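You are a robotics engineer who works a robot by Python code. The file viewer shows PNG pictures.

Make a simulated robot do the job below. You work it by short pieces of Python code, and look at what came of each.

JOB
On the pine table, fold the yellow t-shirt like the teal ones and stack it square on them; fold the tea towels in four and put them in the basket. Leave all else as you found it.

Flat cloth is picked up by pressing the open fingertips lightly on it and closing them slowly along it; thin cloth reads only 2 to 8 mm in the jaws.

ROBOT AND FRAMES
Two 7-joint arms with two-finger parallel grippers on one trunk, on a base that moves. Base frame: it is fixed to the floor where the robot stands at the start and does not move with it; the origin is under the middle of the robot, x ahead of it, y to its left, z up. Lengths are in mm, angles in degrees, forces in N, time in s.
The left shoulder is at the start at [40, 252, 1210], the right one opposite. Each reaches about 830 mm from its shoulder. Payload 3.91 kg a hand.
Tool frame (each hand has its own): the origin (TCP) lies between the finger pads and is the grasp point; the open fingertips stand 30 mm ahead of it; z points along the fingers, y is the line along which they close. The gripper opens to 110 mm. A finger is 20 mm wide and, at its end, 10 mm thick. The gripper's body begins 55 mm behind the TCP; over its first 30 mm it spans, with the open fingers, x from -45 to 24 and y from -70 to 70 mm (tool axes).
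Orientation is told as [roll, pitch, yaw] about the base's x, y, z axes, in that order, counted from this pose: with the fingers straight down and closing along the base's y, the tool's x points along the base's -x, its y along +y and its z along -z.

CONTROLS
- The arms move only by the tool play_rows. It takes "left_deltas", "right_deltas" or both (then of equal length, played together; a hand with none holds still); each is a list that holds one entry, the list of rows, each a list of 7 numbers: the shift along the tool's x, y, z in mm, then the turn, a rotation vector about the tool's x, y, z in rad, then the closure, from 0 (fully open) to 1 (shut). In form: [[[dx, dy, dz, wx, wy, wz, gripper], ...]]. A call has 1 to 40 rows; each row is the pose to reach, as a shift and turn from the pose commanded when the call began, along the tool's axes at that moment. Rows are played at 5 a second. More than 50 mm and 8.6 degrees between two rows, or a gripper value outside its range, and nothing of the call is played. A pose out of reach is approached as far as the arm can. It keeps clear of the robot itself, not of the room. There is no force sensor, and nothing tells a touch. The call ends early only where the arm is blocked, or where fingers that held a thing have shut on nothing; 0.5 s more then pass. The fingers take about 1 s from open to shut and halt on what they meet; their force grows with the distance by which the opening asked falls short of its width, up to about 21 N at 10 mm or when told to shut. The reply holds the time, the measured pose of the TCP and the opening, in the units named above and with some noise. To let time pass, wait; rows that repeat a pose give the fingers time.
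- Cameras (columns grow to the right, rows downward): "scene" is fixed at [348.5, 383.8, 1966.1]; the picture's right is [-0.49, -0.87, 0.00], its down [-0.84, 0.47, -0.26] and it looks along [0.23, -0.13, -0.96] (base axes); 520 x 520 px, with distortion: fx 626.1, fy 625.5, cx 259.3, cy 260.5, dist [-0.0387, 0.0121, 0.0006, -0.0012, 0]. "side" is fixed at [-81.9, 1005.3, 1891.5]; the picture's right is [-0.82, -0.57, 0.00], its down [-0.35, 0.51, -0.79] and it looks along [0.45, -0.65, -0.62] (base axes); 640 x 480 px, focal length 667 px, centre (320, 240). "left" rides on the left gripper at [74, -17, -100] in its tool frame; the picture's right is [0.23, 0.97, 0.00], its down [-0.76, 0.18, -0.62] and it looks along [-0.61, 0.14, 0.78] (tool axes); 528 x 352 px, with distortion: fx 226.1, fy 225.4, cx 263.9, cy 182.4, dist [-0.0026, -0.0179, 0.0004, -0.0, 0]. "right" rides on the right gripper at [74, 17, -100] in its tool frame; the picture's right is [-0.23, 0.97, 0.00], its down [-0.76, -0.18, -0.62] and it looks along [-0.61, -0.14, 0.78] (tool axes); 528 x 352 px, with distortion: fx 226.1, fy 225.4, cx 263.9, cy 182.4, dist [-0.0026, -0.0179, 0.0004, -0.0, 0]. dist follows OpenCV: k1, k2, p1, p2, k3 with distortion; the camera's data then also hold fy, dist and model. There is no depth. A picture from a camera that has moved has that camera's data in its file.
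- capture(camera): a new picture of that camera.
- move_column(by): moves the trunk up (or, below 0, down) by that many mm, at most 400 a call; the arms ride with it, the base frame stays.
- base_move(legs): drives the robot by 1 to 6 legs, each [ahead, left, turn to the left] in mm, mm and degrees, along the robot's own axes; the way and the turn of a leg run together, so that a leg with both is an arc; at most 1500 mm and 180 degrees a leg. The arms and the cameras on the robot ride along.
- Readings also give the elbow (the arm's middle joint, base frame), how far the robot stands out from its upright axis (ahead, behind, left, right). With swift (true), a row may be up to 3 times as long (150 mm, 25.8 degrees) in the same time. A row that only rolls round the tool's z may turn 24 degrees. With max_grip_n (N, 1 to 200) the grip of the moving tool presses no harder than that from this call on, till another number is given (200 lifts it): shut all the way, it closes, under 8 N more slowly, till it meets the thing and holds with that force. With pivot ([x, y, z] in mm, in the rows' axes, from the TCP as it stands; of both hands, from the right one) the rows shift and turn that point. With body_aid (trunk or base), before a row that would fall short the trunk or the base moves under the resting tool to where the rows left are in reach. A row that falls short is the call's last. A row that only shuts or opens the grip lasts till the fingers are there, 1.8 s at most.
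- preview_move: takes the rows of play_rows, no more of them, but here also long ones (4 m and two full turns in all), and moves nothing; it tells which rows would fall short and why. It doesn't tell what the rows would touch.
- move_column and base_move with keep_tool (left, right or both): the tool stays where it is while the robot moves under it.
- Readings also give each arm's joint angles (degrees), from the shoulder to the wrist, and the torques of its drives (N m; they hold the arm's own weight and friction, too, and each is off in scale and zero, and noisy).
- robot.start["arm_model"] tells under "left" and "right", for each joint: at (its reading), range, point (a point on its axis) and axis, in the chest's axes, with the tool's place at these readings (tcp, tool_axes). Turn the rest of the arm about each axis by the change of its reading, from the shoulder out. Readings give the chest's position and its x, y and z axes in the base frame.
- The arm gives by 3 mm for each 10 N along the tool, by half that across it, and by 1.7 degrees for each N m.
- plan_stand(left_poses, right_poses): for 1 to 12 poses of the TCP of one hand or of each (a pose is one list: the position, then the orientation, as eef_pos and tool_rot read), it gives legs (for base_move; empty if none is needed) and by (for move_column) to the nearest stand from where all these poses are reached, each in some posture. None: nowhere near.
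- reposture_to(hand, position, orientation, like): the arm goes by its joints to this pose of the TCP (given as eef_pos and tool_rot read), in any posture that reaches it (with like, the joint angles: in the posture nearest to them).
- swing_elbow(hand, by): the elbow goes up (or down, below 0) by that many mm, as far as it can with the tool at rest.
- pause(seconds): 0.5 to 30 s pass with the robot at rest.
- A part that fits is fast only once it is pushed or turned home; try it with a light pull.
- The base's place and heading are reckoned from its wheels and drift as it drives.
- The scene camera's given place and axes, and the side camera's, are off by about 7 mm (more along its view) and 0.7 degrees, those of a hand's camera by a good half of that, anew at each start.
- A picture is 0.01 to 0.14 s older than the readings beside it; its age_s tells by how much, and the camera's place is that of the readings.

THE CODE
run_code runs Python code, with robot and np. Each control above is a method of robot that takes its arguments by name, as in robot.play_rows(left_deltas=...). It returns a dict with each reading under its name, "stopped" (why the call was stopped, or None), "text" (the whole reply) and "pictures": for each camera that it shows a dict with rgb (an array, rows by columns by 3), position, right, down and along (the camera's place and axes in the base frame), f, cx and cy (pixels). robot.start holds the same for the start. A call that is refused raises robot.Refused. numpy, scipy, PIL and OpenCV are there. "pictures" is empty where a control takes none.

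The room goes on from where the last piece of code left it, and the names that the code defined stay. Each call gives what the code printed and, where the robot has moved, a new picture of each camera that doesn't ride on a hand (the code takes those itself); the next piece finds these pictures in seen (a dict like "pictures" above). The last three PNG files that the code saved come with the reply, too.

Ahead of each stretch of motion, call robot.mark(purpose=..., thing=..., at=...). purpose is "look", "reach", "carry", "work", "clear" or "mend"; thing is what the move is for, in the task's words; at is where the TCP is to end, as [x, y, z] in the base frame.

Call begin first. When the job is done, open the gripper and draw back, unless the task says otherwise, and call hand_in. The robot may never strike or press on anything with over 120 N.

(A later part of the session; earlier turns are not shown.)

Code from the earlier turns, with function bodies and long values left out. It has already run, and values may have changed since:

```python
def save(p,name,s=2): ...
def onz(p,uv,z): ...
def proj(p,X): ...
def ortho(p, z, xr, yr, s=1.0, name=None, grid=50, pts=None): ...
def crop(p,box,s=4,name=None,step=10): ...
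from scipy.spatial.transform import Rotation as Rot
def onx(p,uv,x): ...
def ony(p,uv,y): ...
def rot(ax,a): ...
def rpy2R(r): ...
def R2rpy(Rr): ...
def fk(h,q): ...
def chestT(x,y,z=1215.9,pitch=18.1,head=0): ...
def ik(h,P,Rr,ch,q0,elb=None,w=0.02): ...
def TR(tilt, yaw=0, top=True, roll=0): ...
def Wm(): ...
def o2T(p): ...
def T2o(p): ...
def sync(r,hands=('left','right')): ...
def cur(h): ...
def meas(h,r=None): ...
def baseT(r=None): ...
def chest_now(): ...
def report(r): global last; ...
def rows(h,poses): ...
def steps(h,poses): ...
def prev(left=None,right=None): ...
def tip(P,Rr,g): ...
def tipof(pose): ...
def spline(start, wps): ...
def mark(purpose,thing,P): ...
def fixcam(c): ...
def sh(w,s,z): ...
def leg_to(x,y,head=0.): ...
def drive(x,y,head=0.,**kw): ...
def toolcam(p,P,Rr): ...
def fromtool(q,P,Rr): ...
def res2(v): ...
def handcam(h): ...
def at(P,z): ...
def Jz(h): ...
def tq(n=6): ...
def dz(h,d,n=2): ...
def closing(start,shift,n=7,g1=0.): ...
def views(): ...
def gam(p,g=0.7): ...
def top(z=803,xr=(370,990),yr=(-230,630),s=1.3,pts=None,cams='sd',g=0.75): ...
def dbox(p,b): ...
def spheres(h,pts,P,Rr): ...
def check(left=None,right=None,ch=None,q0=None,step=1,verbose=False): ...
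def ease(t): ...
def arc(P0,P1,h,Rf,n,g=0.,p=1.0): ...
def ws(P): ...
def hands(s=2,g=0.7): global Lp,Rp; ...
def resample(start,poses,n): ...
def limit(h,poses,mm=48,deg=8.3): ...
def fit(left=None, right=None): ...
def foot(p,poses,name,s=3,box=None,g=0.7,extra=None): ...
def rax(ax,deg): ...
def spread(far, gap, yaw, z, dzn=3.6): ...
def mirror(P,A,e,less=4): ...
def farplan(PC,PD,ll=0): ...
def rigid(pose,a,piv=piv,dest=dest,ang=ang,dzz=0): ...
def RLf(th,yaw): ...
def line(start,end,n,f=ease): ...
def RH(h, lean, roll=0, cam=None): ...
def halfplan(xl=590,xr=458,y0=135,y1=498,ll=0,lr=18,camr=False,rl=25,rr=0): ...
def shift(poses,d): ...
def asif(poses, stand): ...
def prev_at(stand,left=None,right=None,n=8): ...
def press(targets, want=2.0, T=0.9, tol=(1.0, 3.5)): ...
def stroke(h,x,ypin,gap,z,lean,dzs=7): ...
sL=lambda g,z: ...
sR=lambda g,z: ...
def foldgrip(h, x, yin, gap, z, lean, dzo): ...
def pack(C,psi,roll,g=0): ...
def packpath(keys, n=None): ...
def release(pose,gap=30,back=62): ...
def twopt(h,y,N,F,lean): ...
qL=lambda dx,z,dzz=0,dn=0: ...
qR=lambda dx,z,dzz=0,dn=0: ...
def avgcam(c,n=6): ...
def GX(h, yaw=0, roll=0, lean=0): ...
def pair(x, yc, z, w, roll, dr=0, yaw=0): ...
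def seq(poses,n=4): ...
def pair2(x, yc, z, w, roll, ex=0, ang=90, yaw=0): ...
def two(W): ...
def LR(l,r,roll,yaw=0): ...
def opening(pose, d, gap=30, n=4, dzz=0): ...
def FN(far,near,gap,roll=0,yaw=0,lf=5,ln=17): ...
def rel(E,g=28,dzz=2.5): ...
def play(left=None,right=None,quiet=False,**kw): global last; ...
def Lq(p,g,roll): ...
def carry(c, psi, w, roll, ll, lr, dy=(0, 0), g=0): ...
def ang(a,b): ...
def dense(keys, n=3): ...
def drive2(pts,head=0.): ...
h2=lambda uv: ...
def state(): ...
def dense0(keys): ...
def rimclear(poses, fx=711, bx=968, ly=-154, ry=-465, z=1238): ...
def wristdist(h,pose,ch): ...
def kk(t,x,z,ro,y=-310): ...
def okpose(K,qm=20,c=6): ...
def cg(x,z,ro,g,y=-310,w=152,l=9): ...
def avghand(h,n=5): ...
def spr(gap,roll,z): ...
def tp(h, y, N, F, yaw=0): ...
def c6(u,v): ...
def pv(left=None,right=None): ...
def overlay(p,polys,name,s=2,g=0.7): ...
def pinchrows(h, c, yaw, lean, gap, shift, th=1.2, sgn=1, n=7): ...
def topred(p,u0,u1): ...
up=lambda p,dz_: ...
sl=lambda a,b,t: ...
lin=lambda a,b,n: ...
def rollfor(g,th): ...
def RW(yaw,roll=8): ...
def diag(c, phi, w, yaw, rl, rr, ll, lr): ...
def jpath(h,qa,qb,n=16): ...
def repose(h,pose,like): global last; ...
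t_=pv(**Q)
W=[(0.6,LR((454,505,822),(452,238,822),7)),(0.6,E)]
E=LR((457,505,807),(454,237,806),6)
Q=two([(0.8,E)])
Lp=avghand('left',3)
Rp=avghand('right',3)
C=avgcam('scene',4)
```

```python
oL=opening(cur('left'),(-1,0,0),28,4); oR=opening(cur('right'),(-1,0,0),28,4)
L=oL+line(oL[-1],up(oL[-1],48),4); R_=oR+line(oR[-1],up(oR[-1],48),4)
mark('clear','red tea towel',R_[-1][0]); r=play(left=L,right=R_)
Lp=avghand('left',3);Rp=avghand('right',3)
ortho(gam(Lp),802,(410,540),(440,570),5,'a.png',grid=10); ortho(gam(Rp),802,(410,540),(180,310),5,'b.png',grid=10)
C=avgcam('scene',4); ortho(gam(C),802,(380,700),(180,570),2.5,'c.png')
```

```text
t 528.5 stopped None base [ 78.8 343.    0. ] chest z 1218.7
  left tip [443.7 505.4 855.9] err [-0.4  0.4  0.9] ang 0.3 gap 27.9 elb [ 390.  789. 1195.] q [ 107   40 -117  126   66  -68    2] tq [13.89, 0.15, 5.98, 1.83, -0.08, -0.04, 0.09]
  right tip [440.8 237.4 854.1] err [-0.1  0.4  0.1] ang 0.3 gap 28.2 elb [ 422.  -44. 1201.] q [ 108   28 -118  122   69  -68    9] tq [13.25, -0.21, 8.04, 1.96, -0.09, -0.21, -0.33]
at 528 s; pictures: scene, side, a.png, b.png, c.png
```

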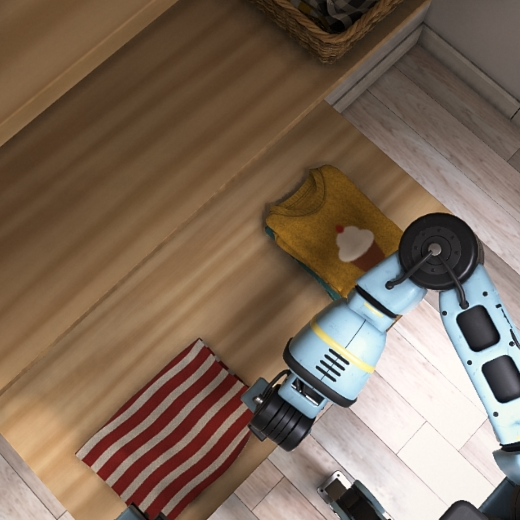

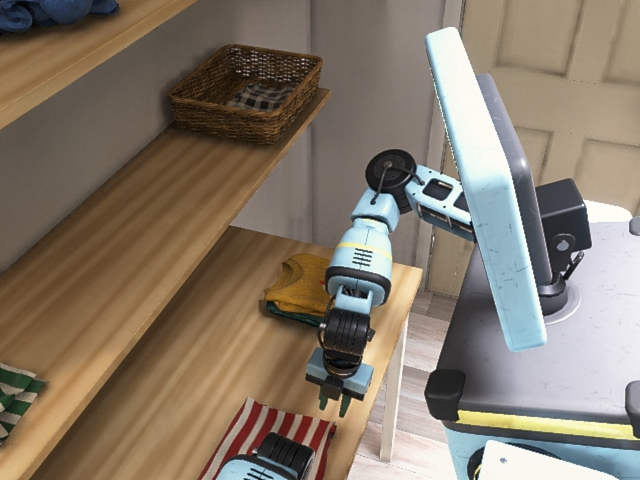

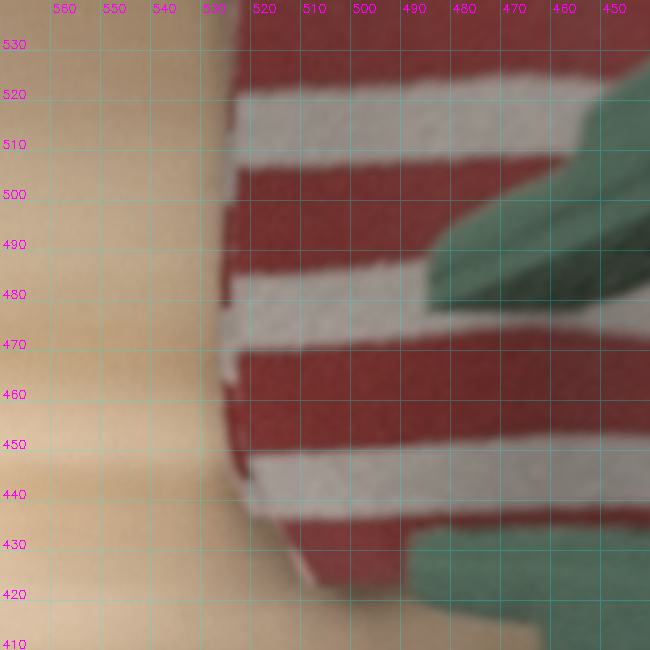

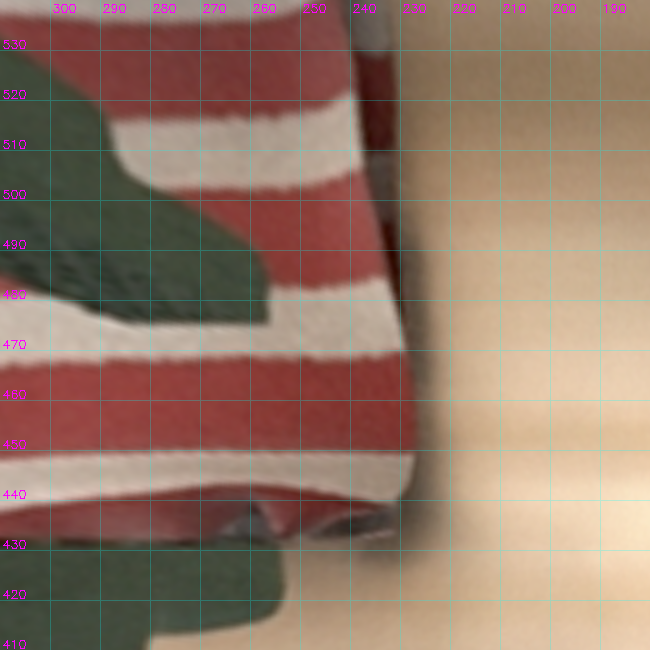

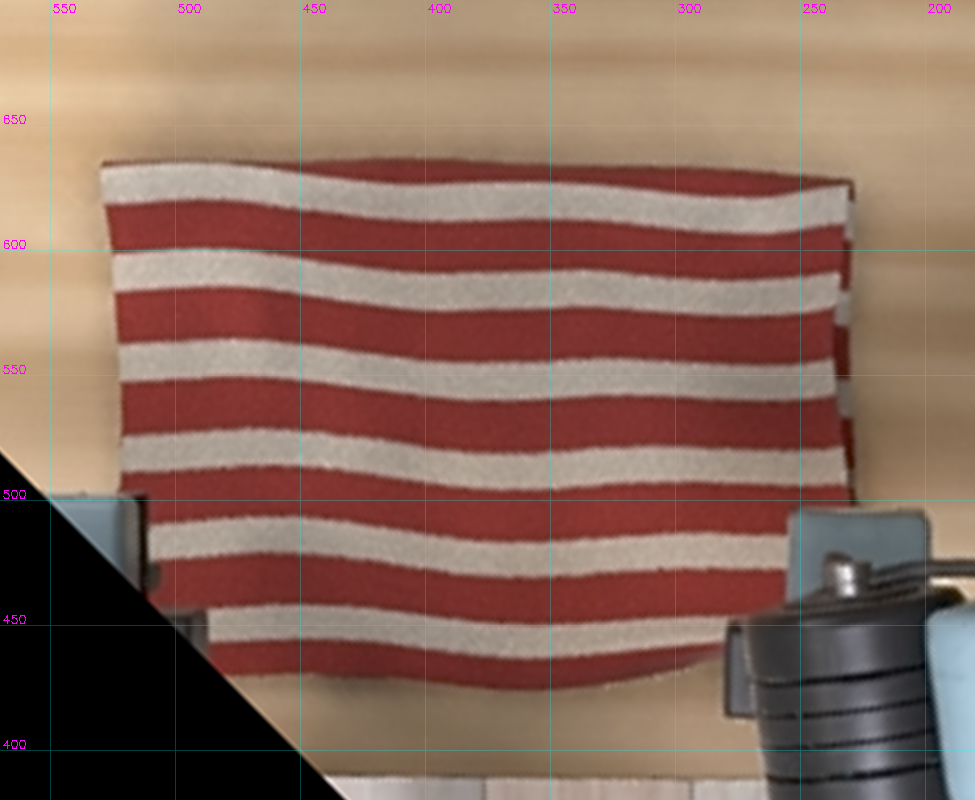

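```python
print([onz(C,proj(C,[x,y,802])[0],802).round() for x,y in[(604,528)]])
PL=pinchrows('left',(603,528+4-19.5,798.4),-90,-4,39,17.5,th=2.3,n=8)
PR=pinchrows('right',(460,525+4-21.5,798.0),-90,10,43,19.5,th=2.3,n=8)
W=[(1.2,(tip((560,520,880),GX('left',-45,5,0),36),tip((445,340,885),GX('right',-40,5,6),36))),(1.4,(up(PL[0],42),up(PR[0],42)))]
Q=two(W); o=check(**Q); t_=pv(Q['left']+line(Q['left'][-1],PL[0],3),Q['right']+line(Q['right'][-1],PR[0],3)); print(t_,len(Q['left']))
for i in range(0,len(Q['left']),2): print(i,tipof(Q['left'][i]).round(),tipof(Q['right'][i]).round())
```

```text
[array([604., 528., 802.])]
left ikerr 0.0 {'shelf': (76, 'wrist', 13), 'upper': (397, 'fore', 8), 'wall': (279, 'cam', 15), 'table': (114, 'body', 15), 'basket': (620, 'body', 11)} qmin [ 106.   31. -117.   89.   67.  -68. -121.] qmax [ 111.   40. -114.  125.   87.  -60.   -1.]
right ikerr 0.0 {'shelf': (192, 'fore', 9), 'upper': (392, 'fore', 5), 'wall': (469, 'body', 1), 'table': (115, 'body', 15), 'basket': (237, 'fore', 1)} qmin [  93.  -17. -117.   74.   69.  -81.   11.] qmax [ 108.   28. -103.  122.   72.  -68.   96.]
arm-arm (27, 'fore', 'wrist', 15)
every row is in reach 16
0 [449. 506. 856.] [441. 241. 856.]
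2 [480. 510. 864.] [442. 262. 865.]
4 [523. 516. 874.] [443. 297. 877.]
6 [556. 520. 880.] [445. 333. 885.]
8 [572. 519. 876.] [447. 373. 881.]
10 [586. 517. 865.] [452. 423. 868.]
12 [596. 515. 851.] [456. 472. 853.]
14 [602. 513. 842.] [459. 502. 842.]
at 528 s; pictures: scene, side
```

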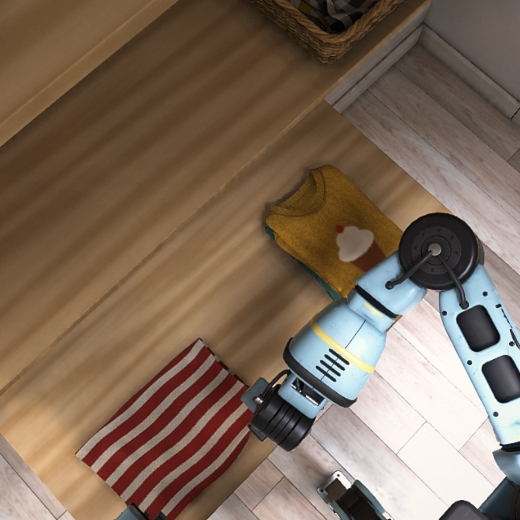

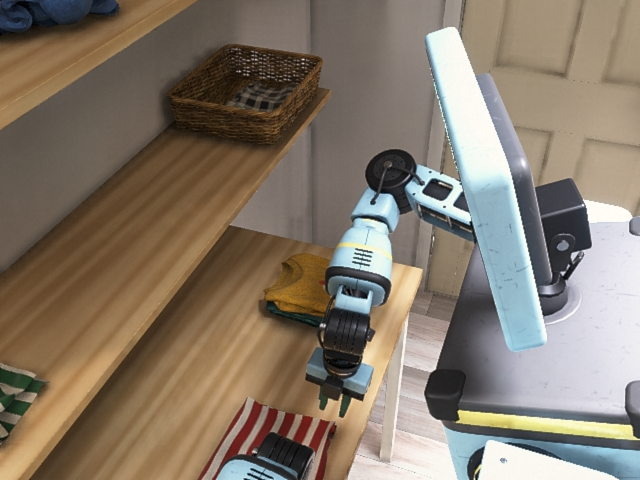

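```python
mark('reach','red tea towel, left edge',PR[0][0]); r=play(**Q)
Lp=avghand('left',3);Rp=avghand('right',3)
ortho(gam(Lp),802,(550,680),(450,580),5,'a.png',grid=10); ortho(gam(Rp),802,(400,530),(450,580),5,'b.png',grid=10)
```

```text
t 532.2 stopped None base [ 78.9 343.    0. ] chest z 1220.1
  left tip [603.5 513.4 840.6] err [0.6 0.9 0.2] ang 0.2 gap 38.8 elb [ 417.  740. 1197.] q [ 107   30 -116   88   88  -59 -121] tq [17.86, -0.06, 6.73, 0.12, -0.09, 0.11, 0.14]
  right tip [459.5 507.4 840.7] err [-0.5 -0.2  0.7] ang 0.2 gap 41.8 elb [ 413.  216. 1125.] q [  92  -17 -103   74   68  -82   96] tq [13.36, -2.83, 8.48, 2.42, -0.23, -0.1, -0.25]
at 532 s; pictures: scene, side, a.png, b.png
```

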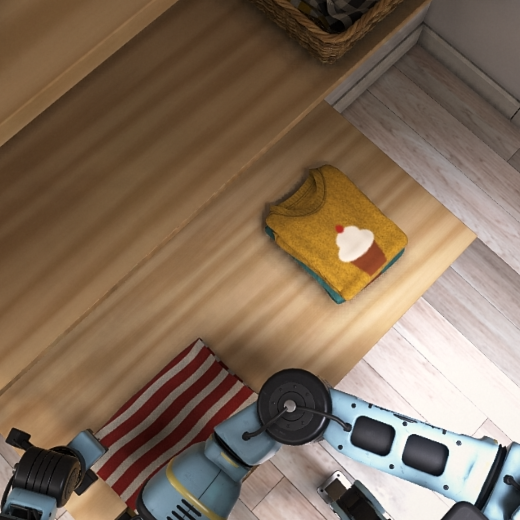

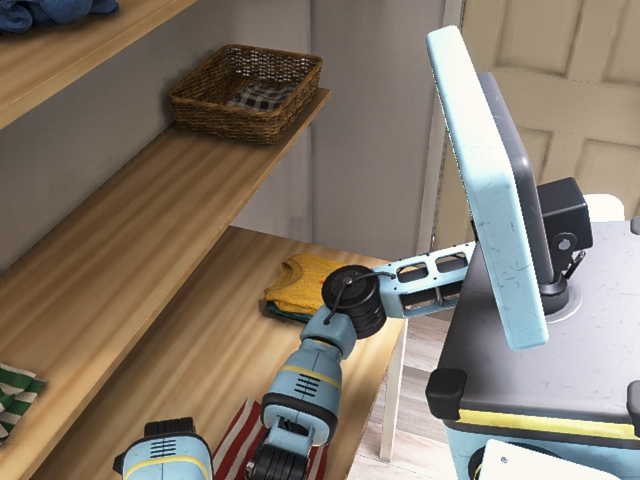

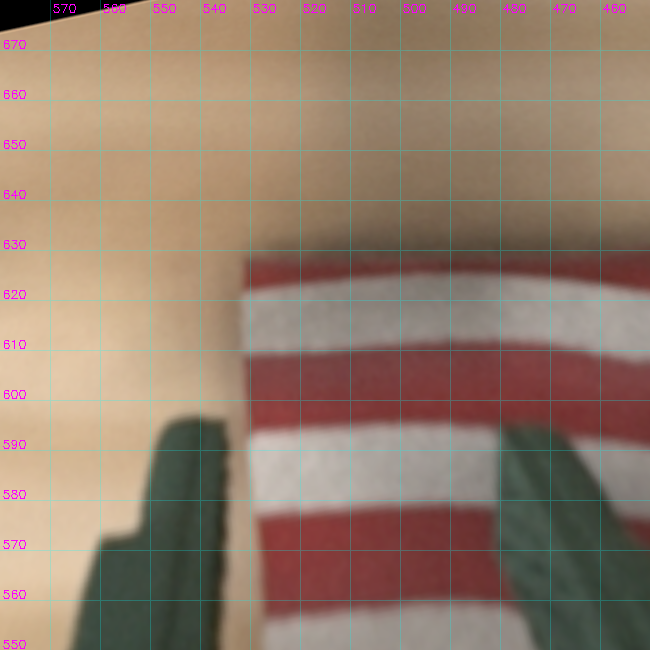

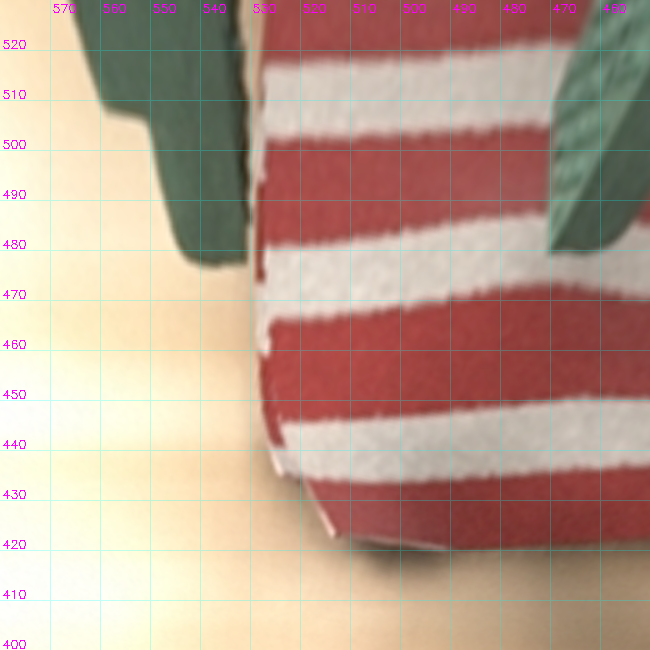

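```python
PL=pinchrows('left',(601,515,798.4),-89,-4,39,17.5,th=2.3,n=8)
PR=pinchrows('right',(458,511,798.0),-90,10,43,19.5,th=2.3,n=8)
Q=two([(0.4,(up(PL[0],16),up(PR[0],16))),(0.6,(PL[0],PR[0]))]); print(pv(**Q)); r=play(**Q)
Lp=avghand('left',3);Rp=avghand('right',3)
crop(gam(Lp),(170,80,370,230),5,'a.png'); crop(gam(Rp),(160,80,360,230),5,'b.png')
```

```text
every row is in reach
t 533.5 stopped None base [ 78.8 343.    0. ] chest z 1219.9
  left tip [601.1 514.9 800.8] err [ 0.2 -0.   2.4] ang 0.3 gap 39.1 elb [ 418.  734. 1172.] q [ 102   29 -117   85   85  -56 -120] tq [16.1, -0.38, 5.02, 0.23, -0.17, 0.28, 0.16]
  right tip [457.4 511.2 800.7] err [-0.6  0.2  2.7] ang 0.3 gap 41.8 elb [ 399.  223. 1095.] q [  86  -18 -104   69   63  -80   93] tq [10.85, -4.68, 6.86, 2.28, 0.11, -0.03, -0.3]
at 534 s; pictures: scene, side, a.png, b.png
```

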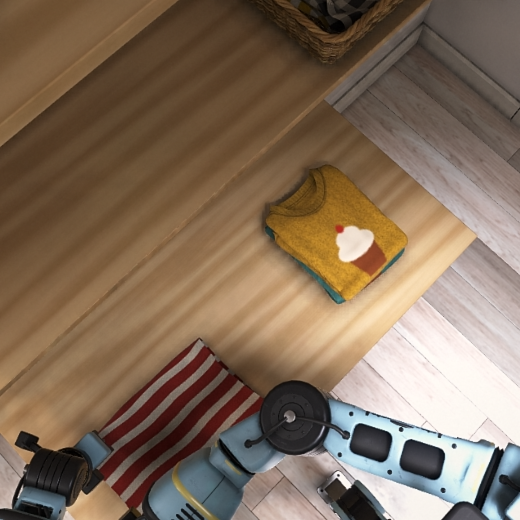

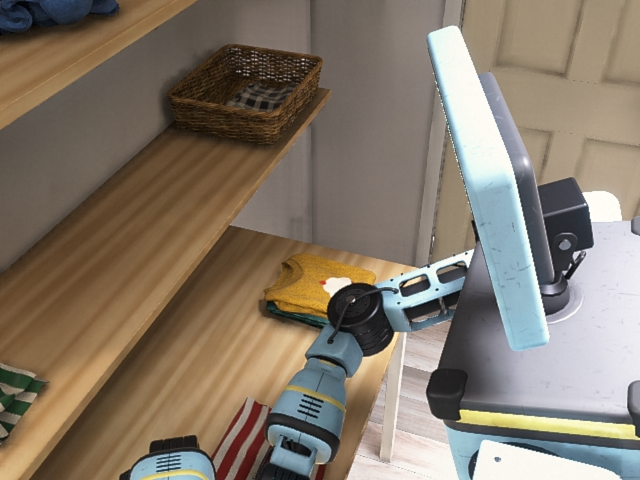

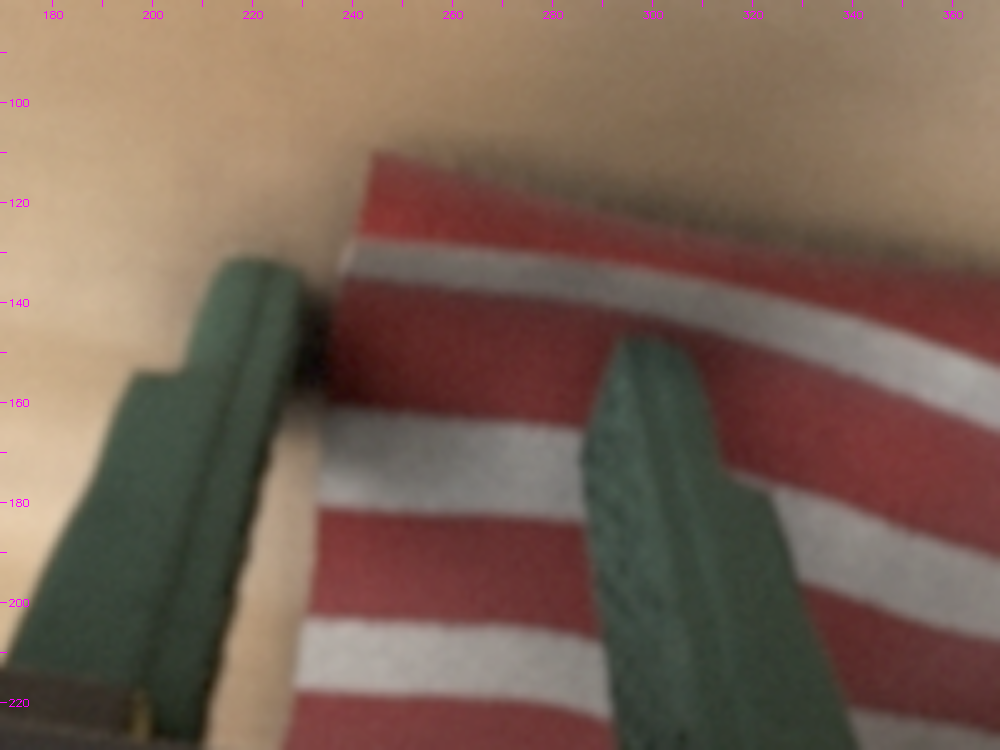

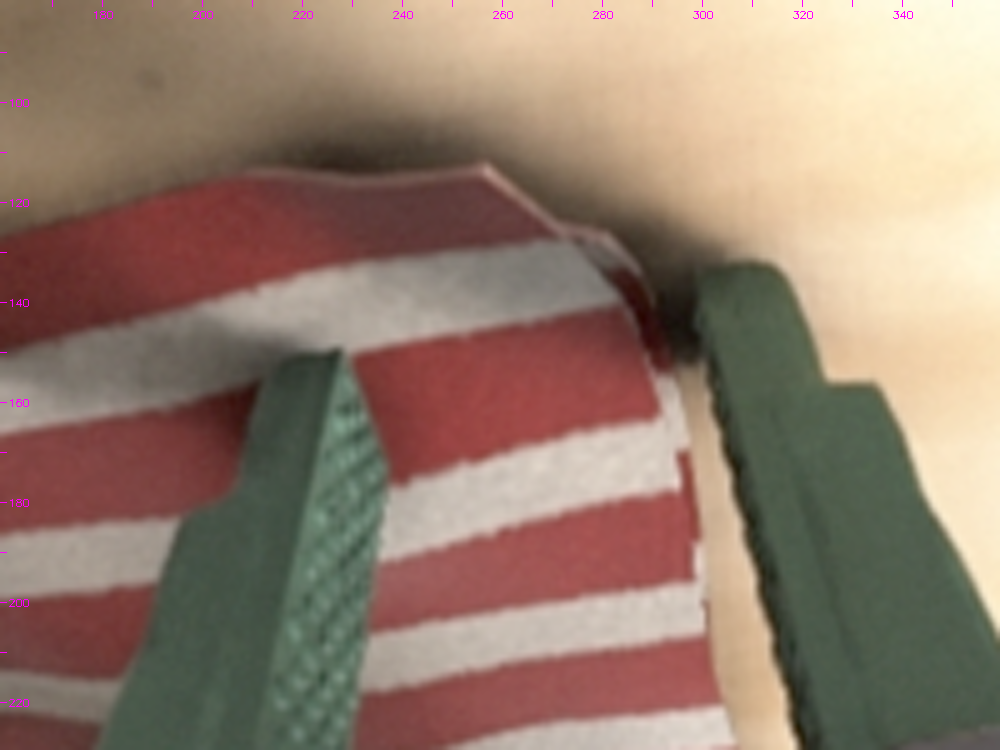

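```python
r=play(left=PL[1:]+[PL[-1]],right=PR[1:]+[PR[-1]])
if r['left_finger_gap']>3.3 and r['right_finger_gap']>3.3:
    mark('work','red tea towel: second fold',tip((460,260,809),PR[-1][1],0)[0])
    a,b=cur('left'),cur('right')
    Q=two([(0.8,(tip(tipof(a)+[0,-5,33],a[1],0),tip(tipof(b)+[0,-4,33],b[1],0)))]); r=play(**Q)
Lp=avghand('left',3);Rp=avghand('right',3)
crop(gam(Lp),(170,60,370,230),5,'a.png'); crop(gam(Rp),(160,60,360,230),5,'b.png')
```

```text
t 535.5 stopped None base [ 78.8 343.    0. ] chest z 1219.6
  left tip [601.7 498.2 801.1] err [0.3 0.7 2.7] ang 0.2 gap 2.7 elb [ 416.  736. 1166.] q [ 101   30 -115   85   86  -54 -121] tq [15.08, -0.69, 5.16, 0.02, -0.03, 0.35, 0.09]
  right tip [457.5 492.9 801.4] err [-0.6  1.3  3.4] ang 0.3 gap 7.8 elb [ 402.  220. 1096.] q [  86  -18 -104   70   63  -84   93] tq [11.41, -3.15, 6.48, 2.24, 0.2, -0.42, -0.29]
at 536 s; pictures: scene, side, a.png, b.png
```

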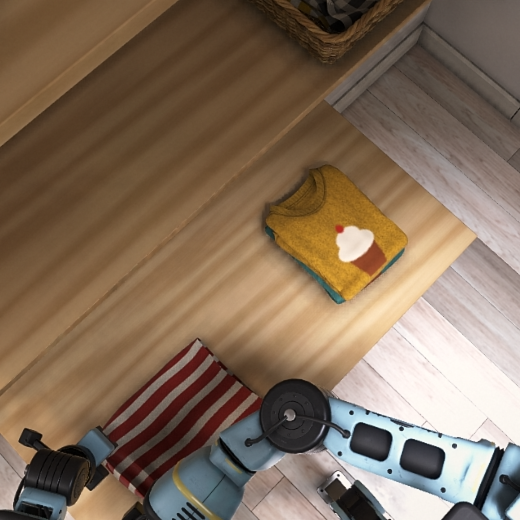

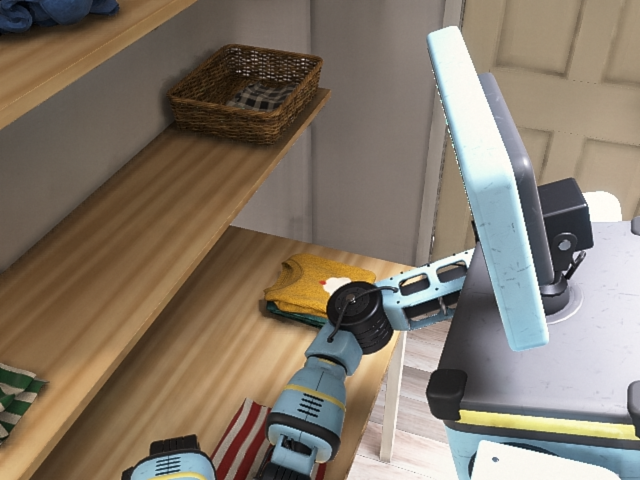

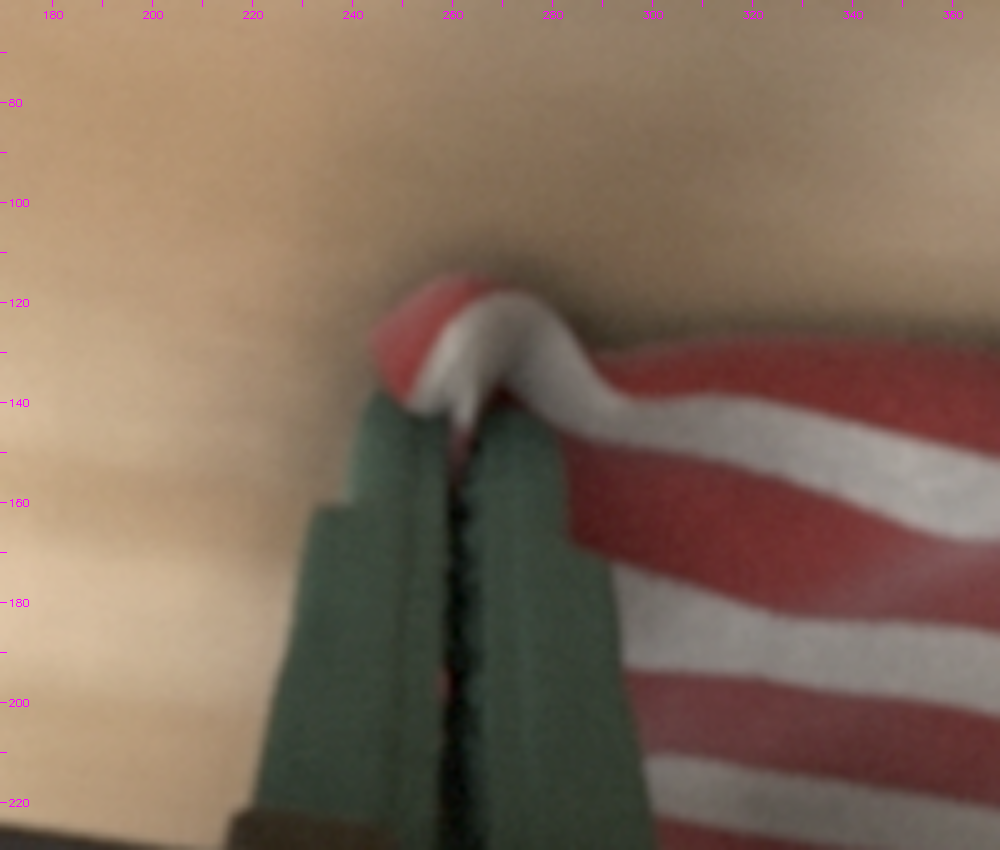

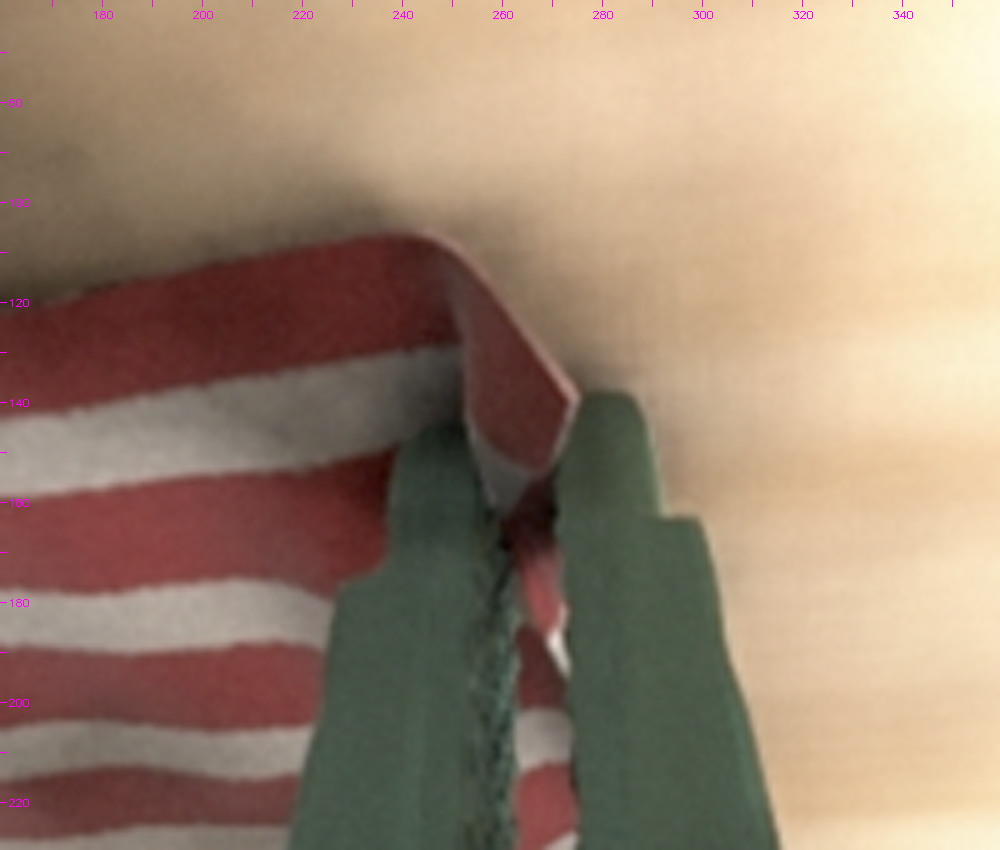

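```python
mark('work','red tea towel: second fold',tip((460,260,809),PR[-1][1],0)[0])
a,b=cur('left'),cur('right')
Q=two([(0.8,(tip(tipof(a)+[0,-5,33],a[1],0),tip(tipof(b)+[0,-4,33],b[1],0)))]); r=play(**Q)
Lp=avghand('left',3);Rp=avghand('right',3)
crop(gam(Lp),(170,60,370,230),5,'a.png'); crop(gam(Rp),(160,60,360,230),5,'b.png')
C=avgcam('scene',4); ortho(gam(C),802,(380,700),(180,570),2.5,'c.png')
```

```text
t 537.2 stopped None base [ 78.8 343.    0. ] chest z 1219.5
  left tip [601.3 492.5 831.2] err [-0.1  0.1 -0.2] ang 0.2 gap 2.4 elb [ 417.  739. 1185.] q [ 104   30 -114   88   88  -56 -120] tq [17.85, -0.19, 6.6, 0.26, -0.13, 0.24, 0.14]
  right tip [457.7 487.9 832. ] err [-0.4  0.3  1. ] ang 0.3 gap 6.5 elb [ 410.  211. 1110.] q [  89  -16 -102   75   65  -87   94] tq [13.65, -4.34, 8.66, 2.66, -0.12, -0.28, -0.3]
at 537 s; pictures: scene, side, a.png, b.png, c.png
```

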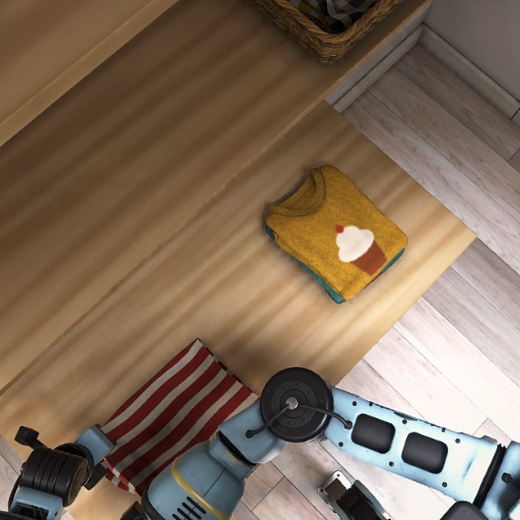

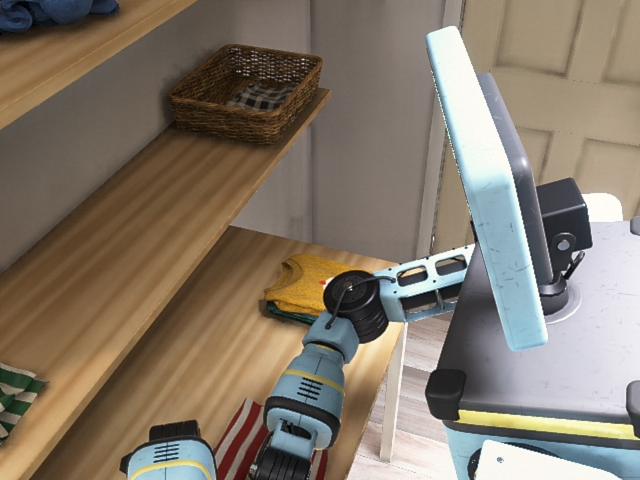

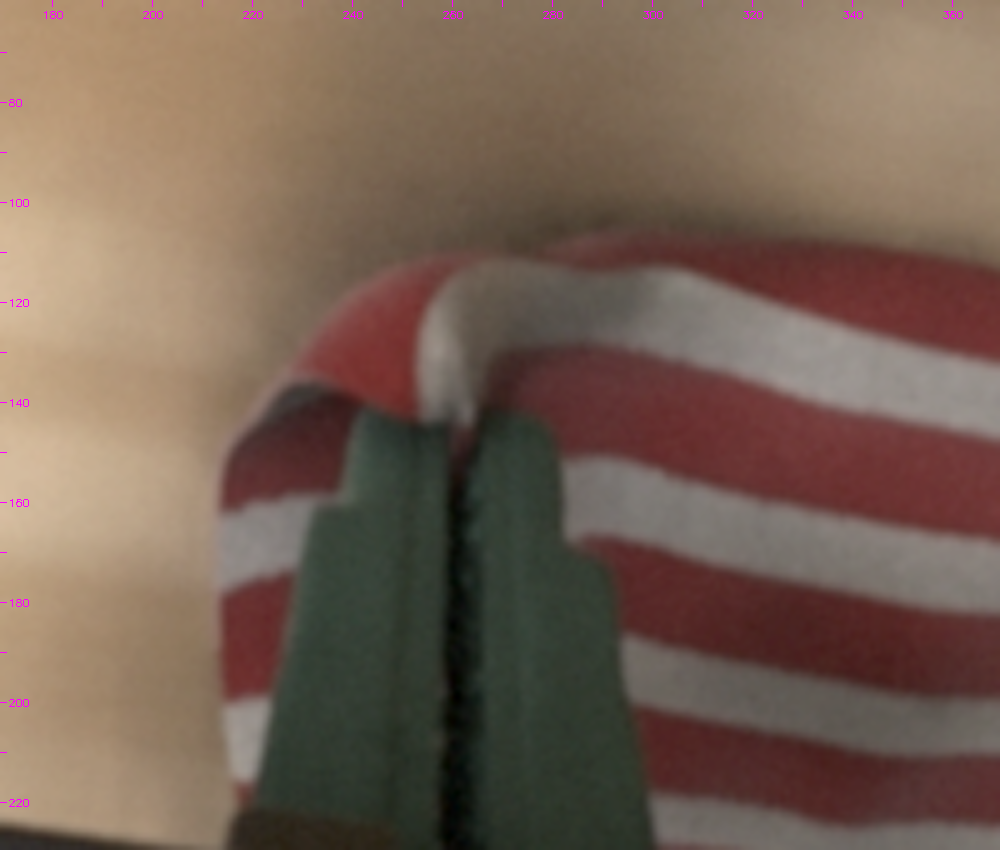

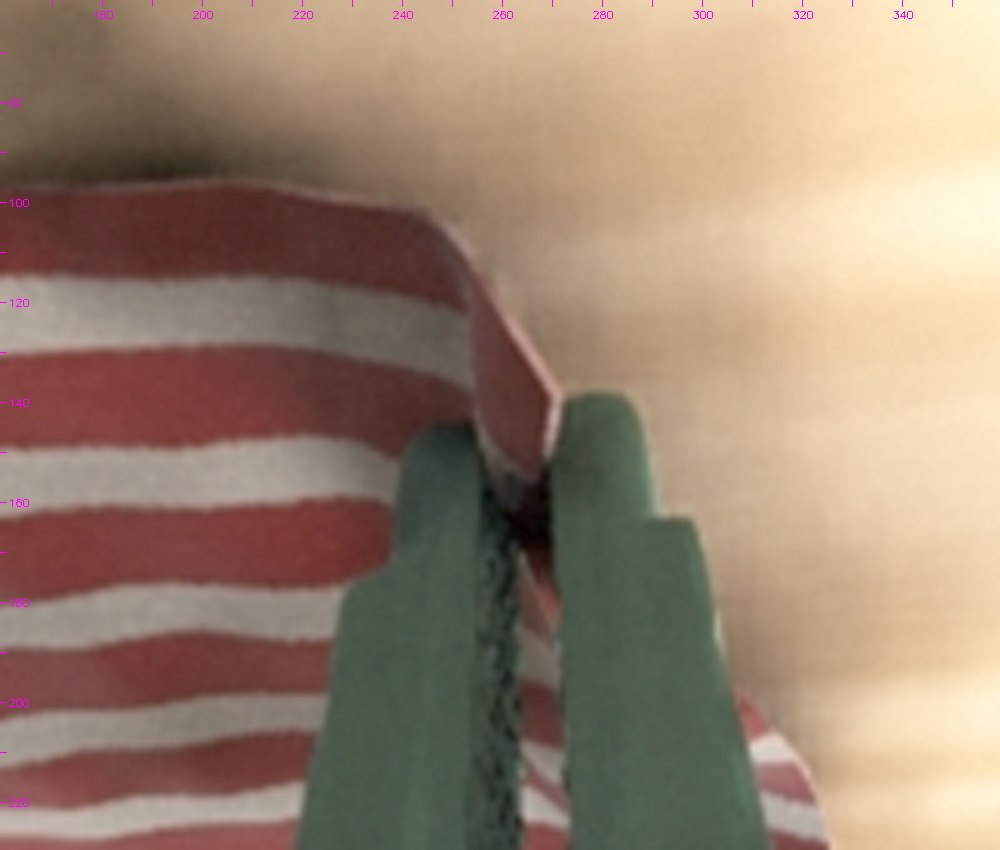

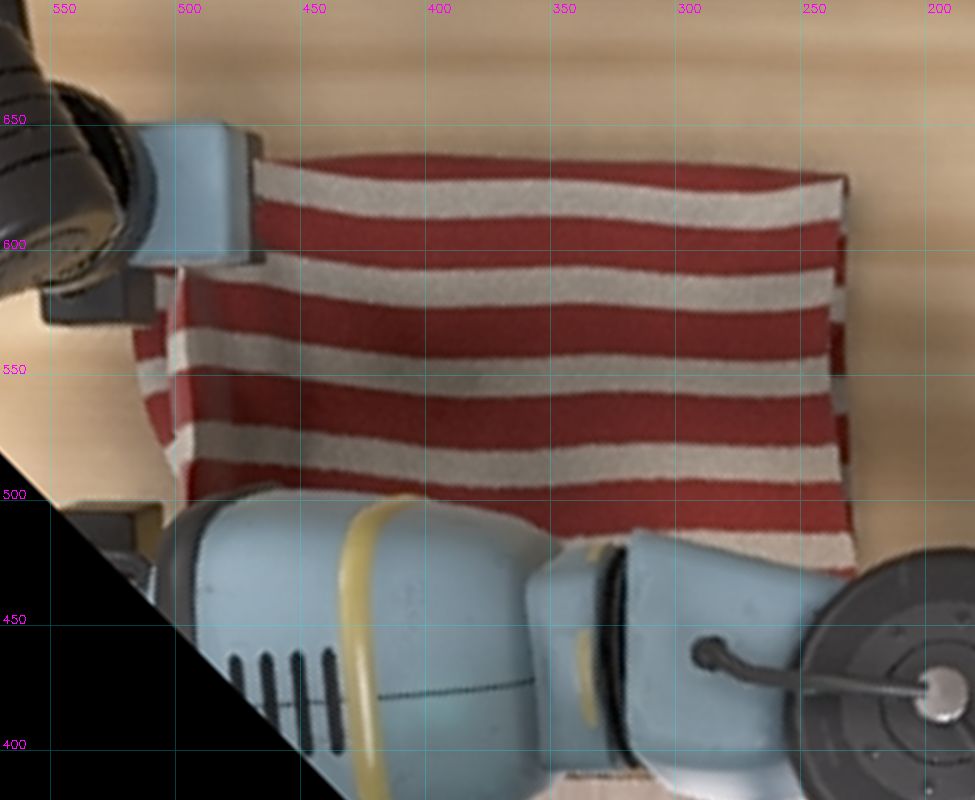

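```python
def fn(y,z,ro,g=0,lf=7,ln=15,xf=601,xn=458,dy=0): return FN((xf,y+dy,z),(xn,y,z),g,ro,0,lf,ln)
a=fn(488,832,7,lf=4,ln=10)
print([np.degrees(Rot.from_matrix(a[i][1]@cur(h)[1].T).magnitude()).round(1) for i,h in enumerate(('left','right'))])
W=[(0.8,fn(452,888,4,lf=5,ln=12,dy=3)),(0.8,fn(383,916,0,lf=6,ln=14,dy=3)),(0.8,fn(312,885,-3,dy=3)),(0.8,fn(274,838,-4,dy=2))]
Q=two(W); o=check(**Q); t_=pv(**Q); print(t_,len(Q['left']))
if 'every row' in t_: r=play(**Q)
Lp=avghand('left',3);Rp=avghand('right',3)
save(gam(Lp),'l.png'); save(gam(Rp),'r.png')
C=avgcam('scene',4); ortho(gam(C),802,(380,700),(180,570),2.5,'c.png')
```

```text
[np.float64(1.0), np.float64(0.1)]
left ikerr 0.0 {'shelf': (48, 'cam', 7), 'upper': (355, 'fore', 7), 'wall': (281, 'cam', 0), 'table': (109, 'body', 0), 'basket': (383, 'wrist', 15)} qmin [ 102.   -9. -114.   59.   88.  -70. -119.] qmax [ 113.   30. -111.   91.   91.  -57. -107.]
right ikerr 0.0 {'shelf': (195, 'fore', 7), 'upper': (424, 'fore', 7), 'wall': (478, 'fore', 7), 'table': (109, 'body', 0), 'basket': (248, 'fore', 12)} qmin [  90.  -15. -104.   76.   50.  -91.   95.] qmax [ 97.  28. -95. 121.  66. -78. 103.]
arm-arm (28, 'fore', 'wrist', 0)
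every row is in reach 16
t 541.0 stopped None base [ 78.8 343.1   0. ] chest z 1219.8
  left tip [601.  276.  837.8] err [ 0.   0.  -0.2] ang 0.2 gap 2.4 elb [ 438.  514. 1168.] q [ 101   -9 -113   58   88  -69 -109] tq [18.11, -1.05, 5.55, -0.93, -0.14, -0.06, 0.08]
  right tip [457.4 273.6 838.6] err [-0.7 -0.4  0.6] ang 0.3 gap 6.5 elb [ 407.  -42. 1117.] q [  90   28 -104  121   50  -78  100] tq [12.8, -0.06, 8.48, 3.56, -0.18, -0.2, -0.27]
at 541 s; pictures: scene, side, l.png, r.png, c.png
```

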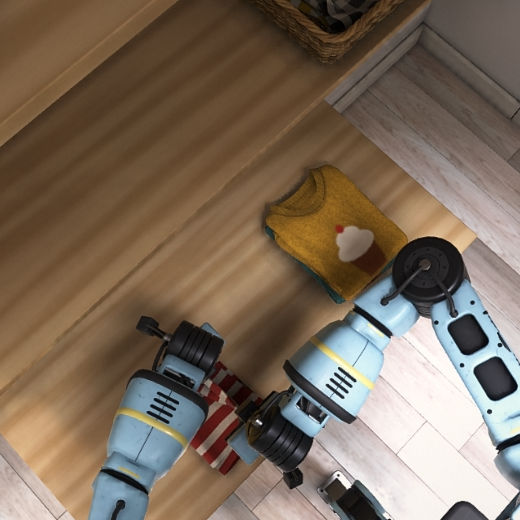

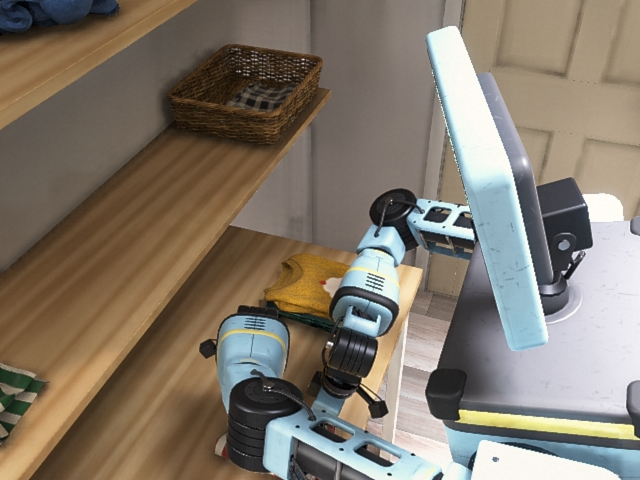

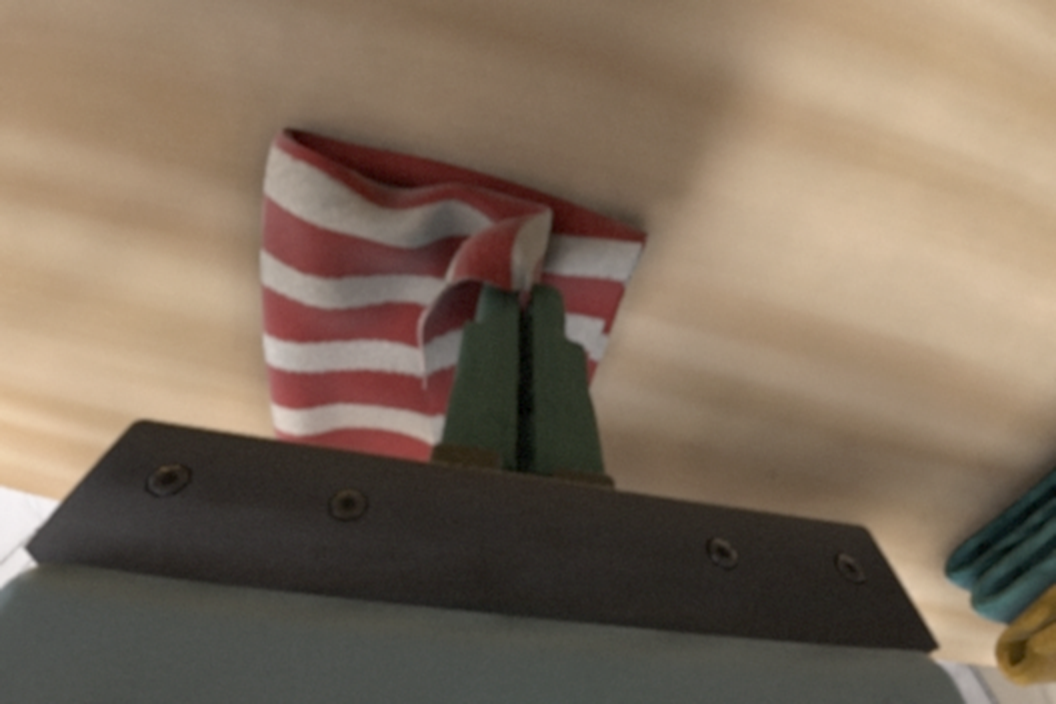

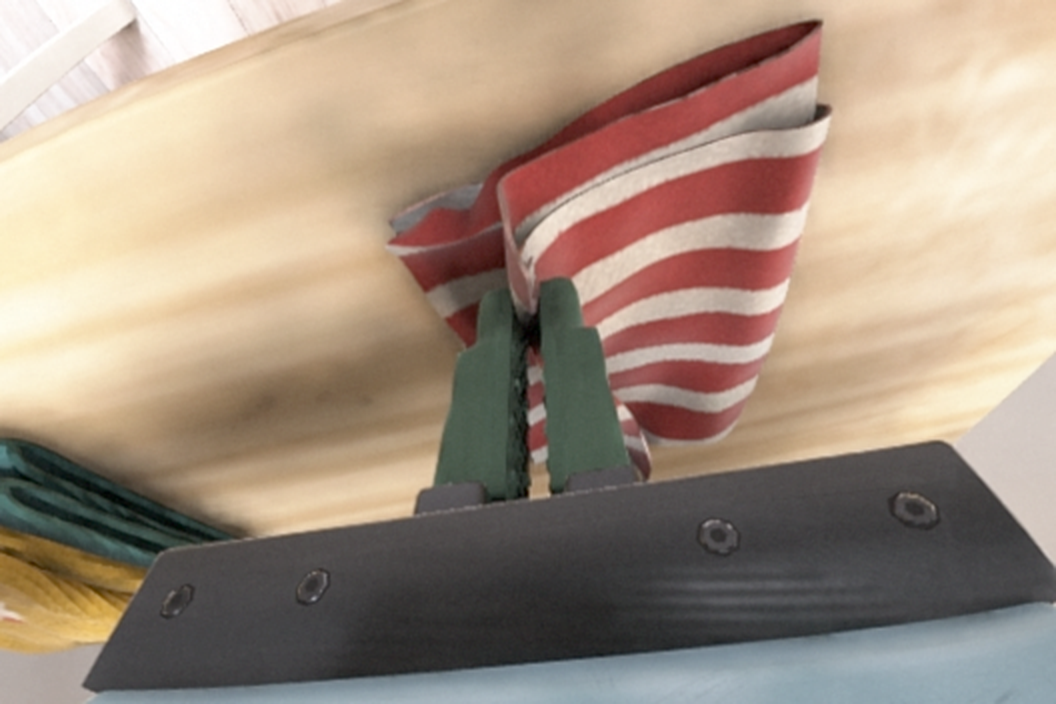

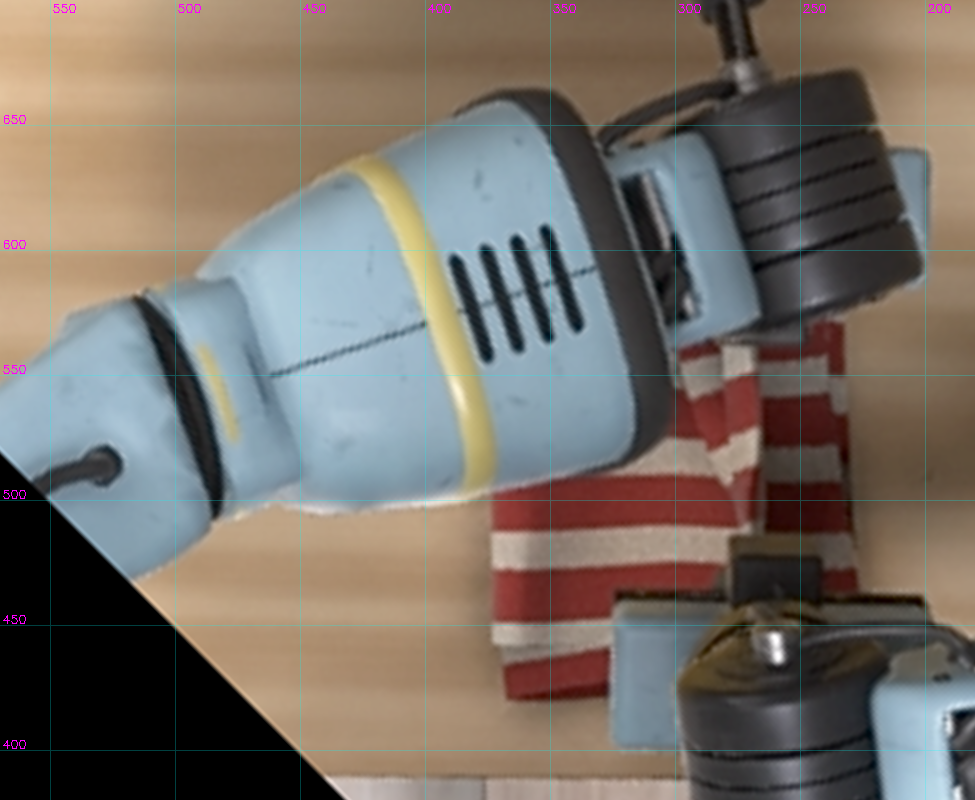

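```python
Q=two([(0.8,fn(262,810,-3,dy=1))]); print(pv(**Q)); r=play(**Q)
Lp=avghand('left',3);Rp=avghand('right',3)
save(gam(Lp),'l.png'); save(gam(Rp),'r.png')
C=avgcam('scene',4); ortho(gam(C),806,(380,700),(180,570),2.5,'c.png')
```

```text
every row is in reach
t 542.6 stopped None base [ 78.8 343.    0. ] chest z 1219.3
  left tip [601.3 261.6 812.3] err [ 0.2 -1.4  2.3] ang 0.1 gap 2.4 elb [ 430.  497. 1146.] q [  98  -12 -113   52   87  -67 -111] tq [15.71, -0.53, 3.36, -0.29, -0.14, -0.03, 0.14]
  right tip [457.4 262.4 810.6] err [-0.7  0.3  0.6] ang 0.3 gap 6.5 elb [ 402.  -46. 1107.] q [  89   29 -106  119   46  -76  100] tq [12.48, 0.82, 7.97, 4.15, -0.25, -0.14, -0.25]
at 543 s; pictures: scene, side, l.png, r.png, c.png
```

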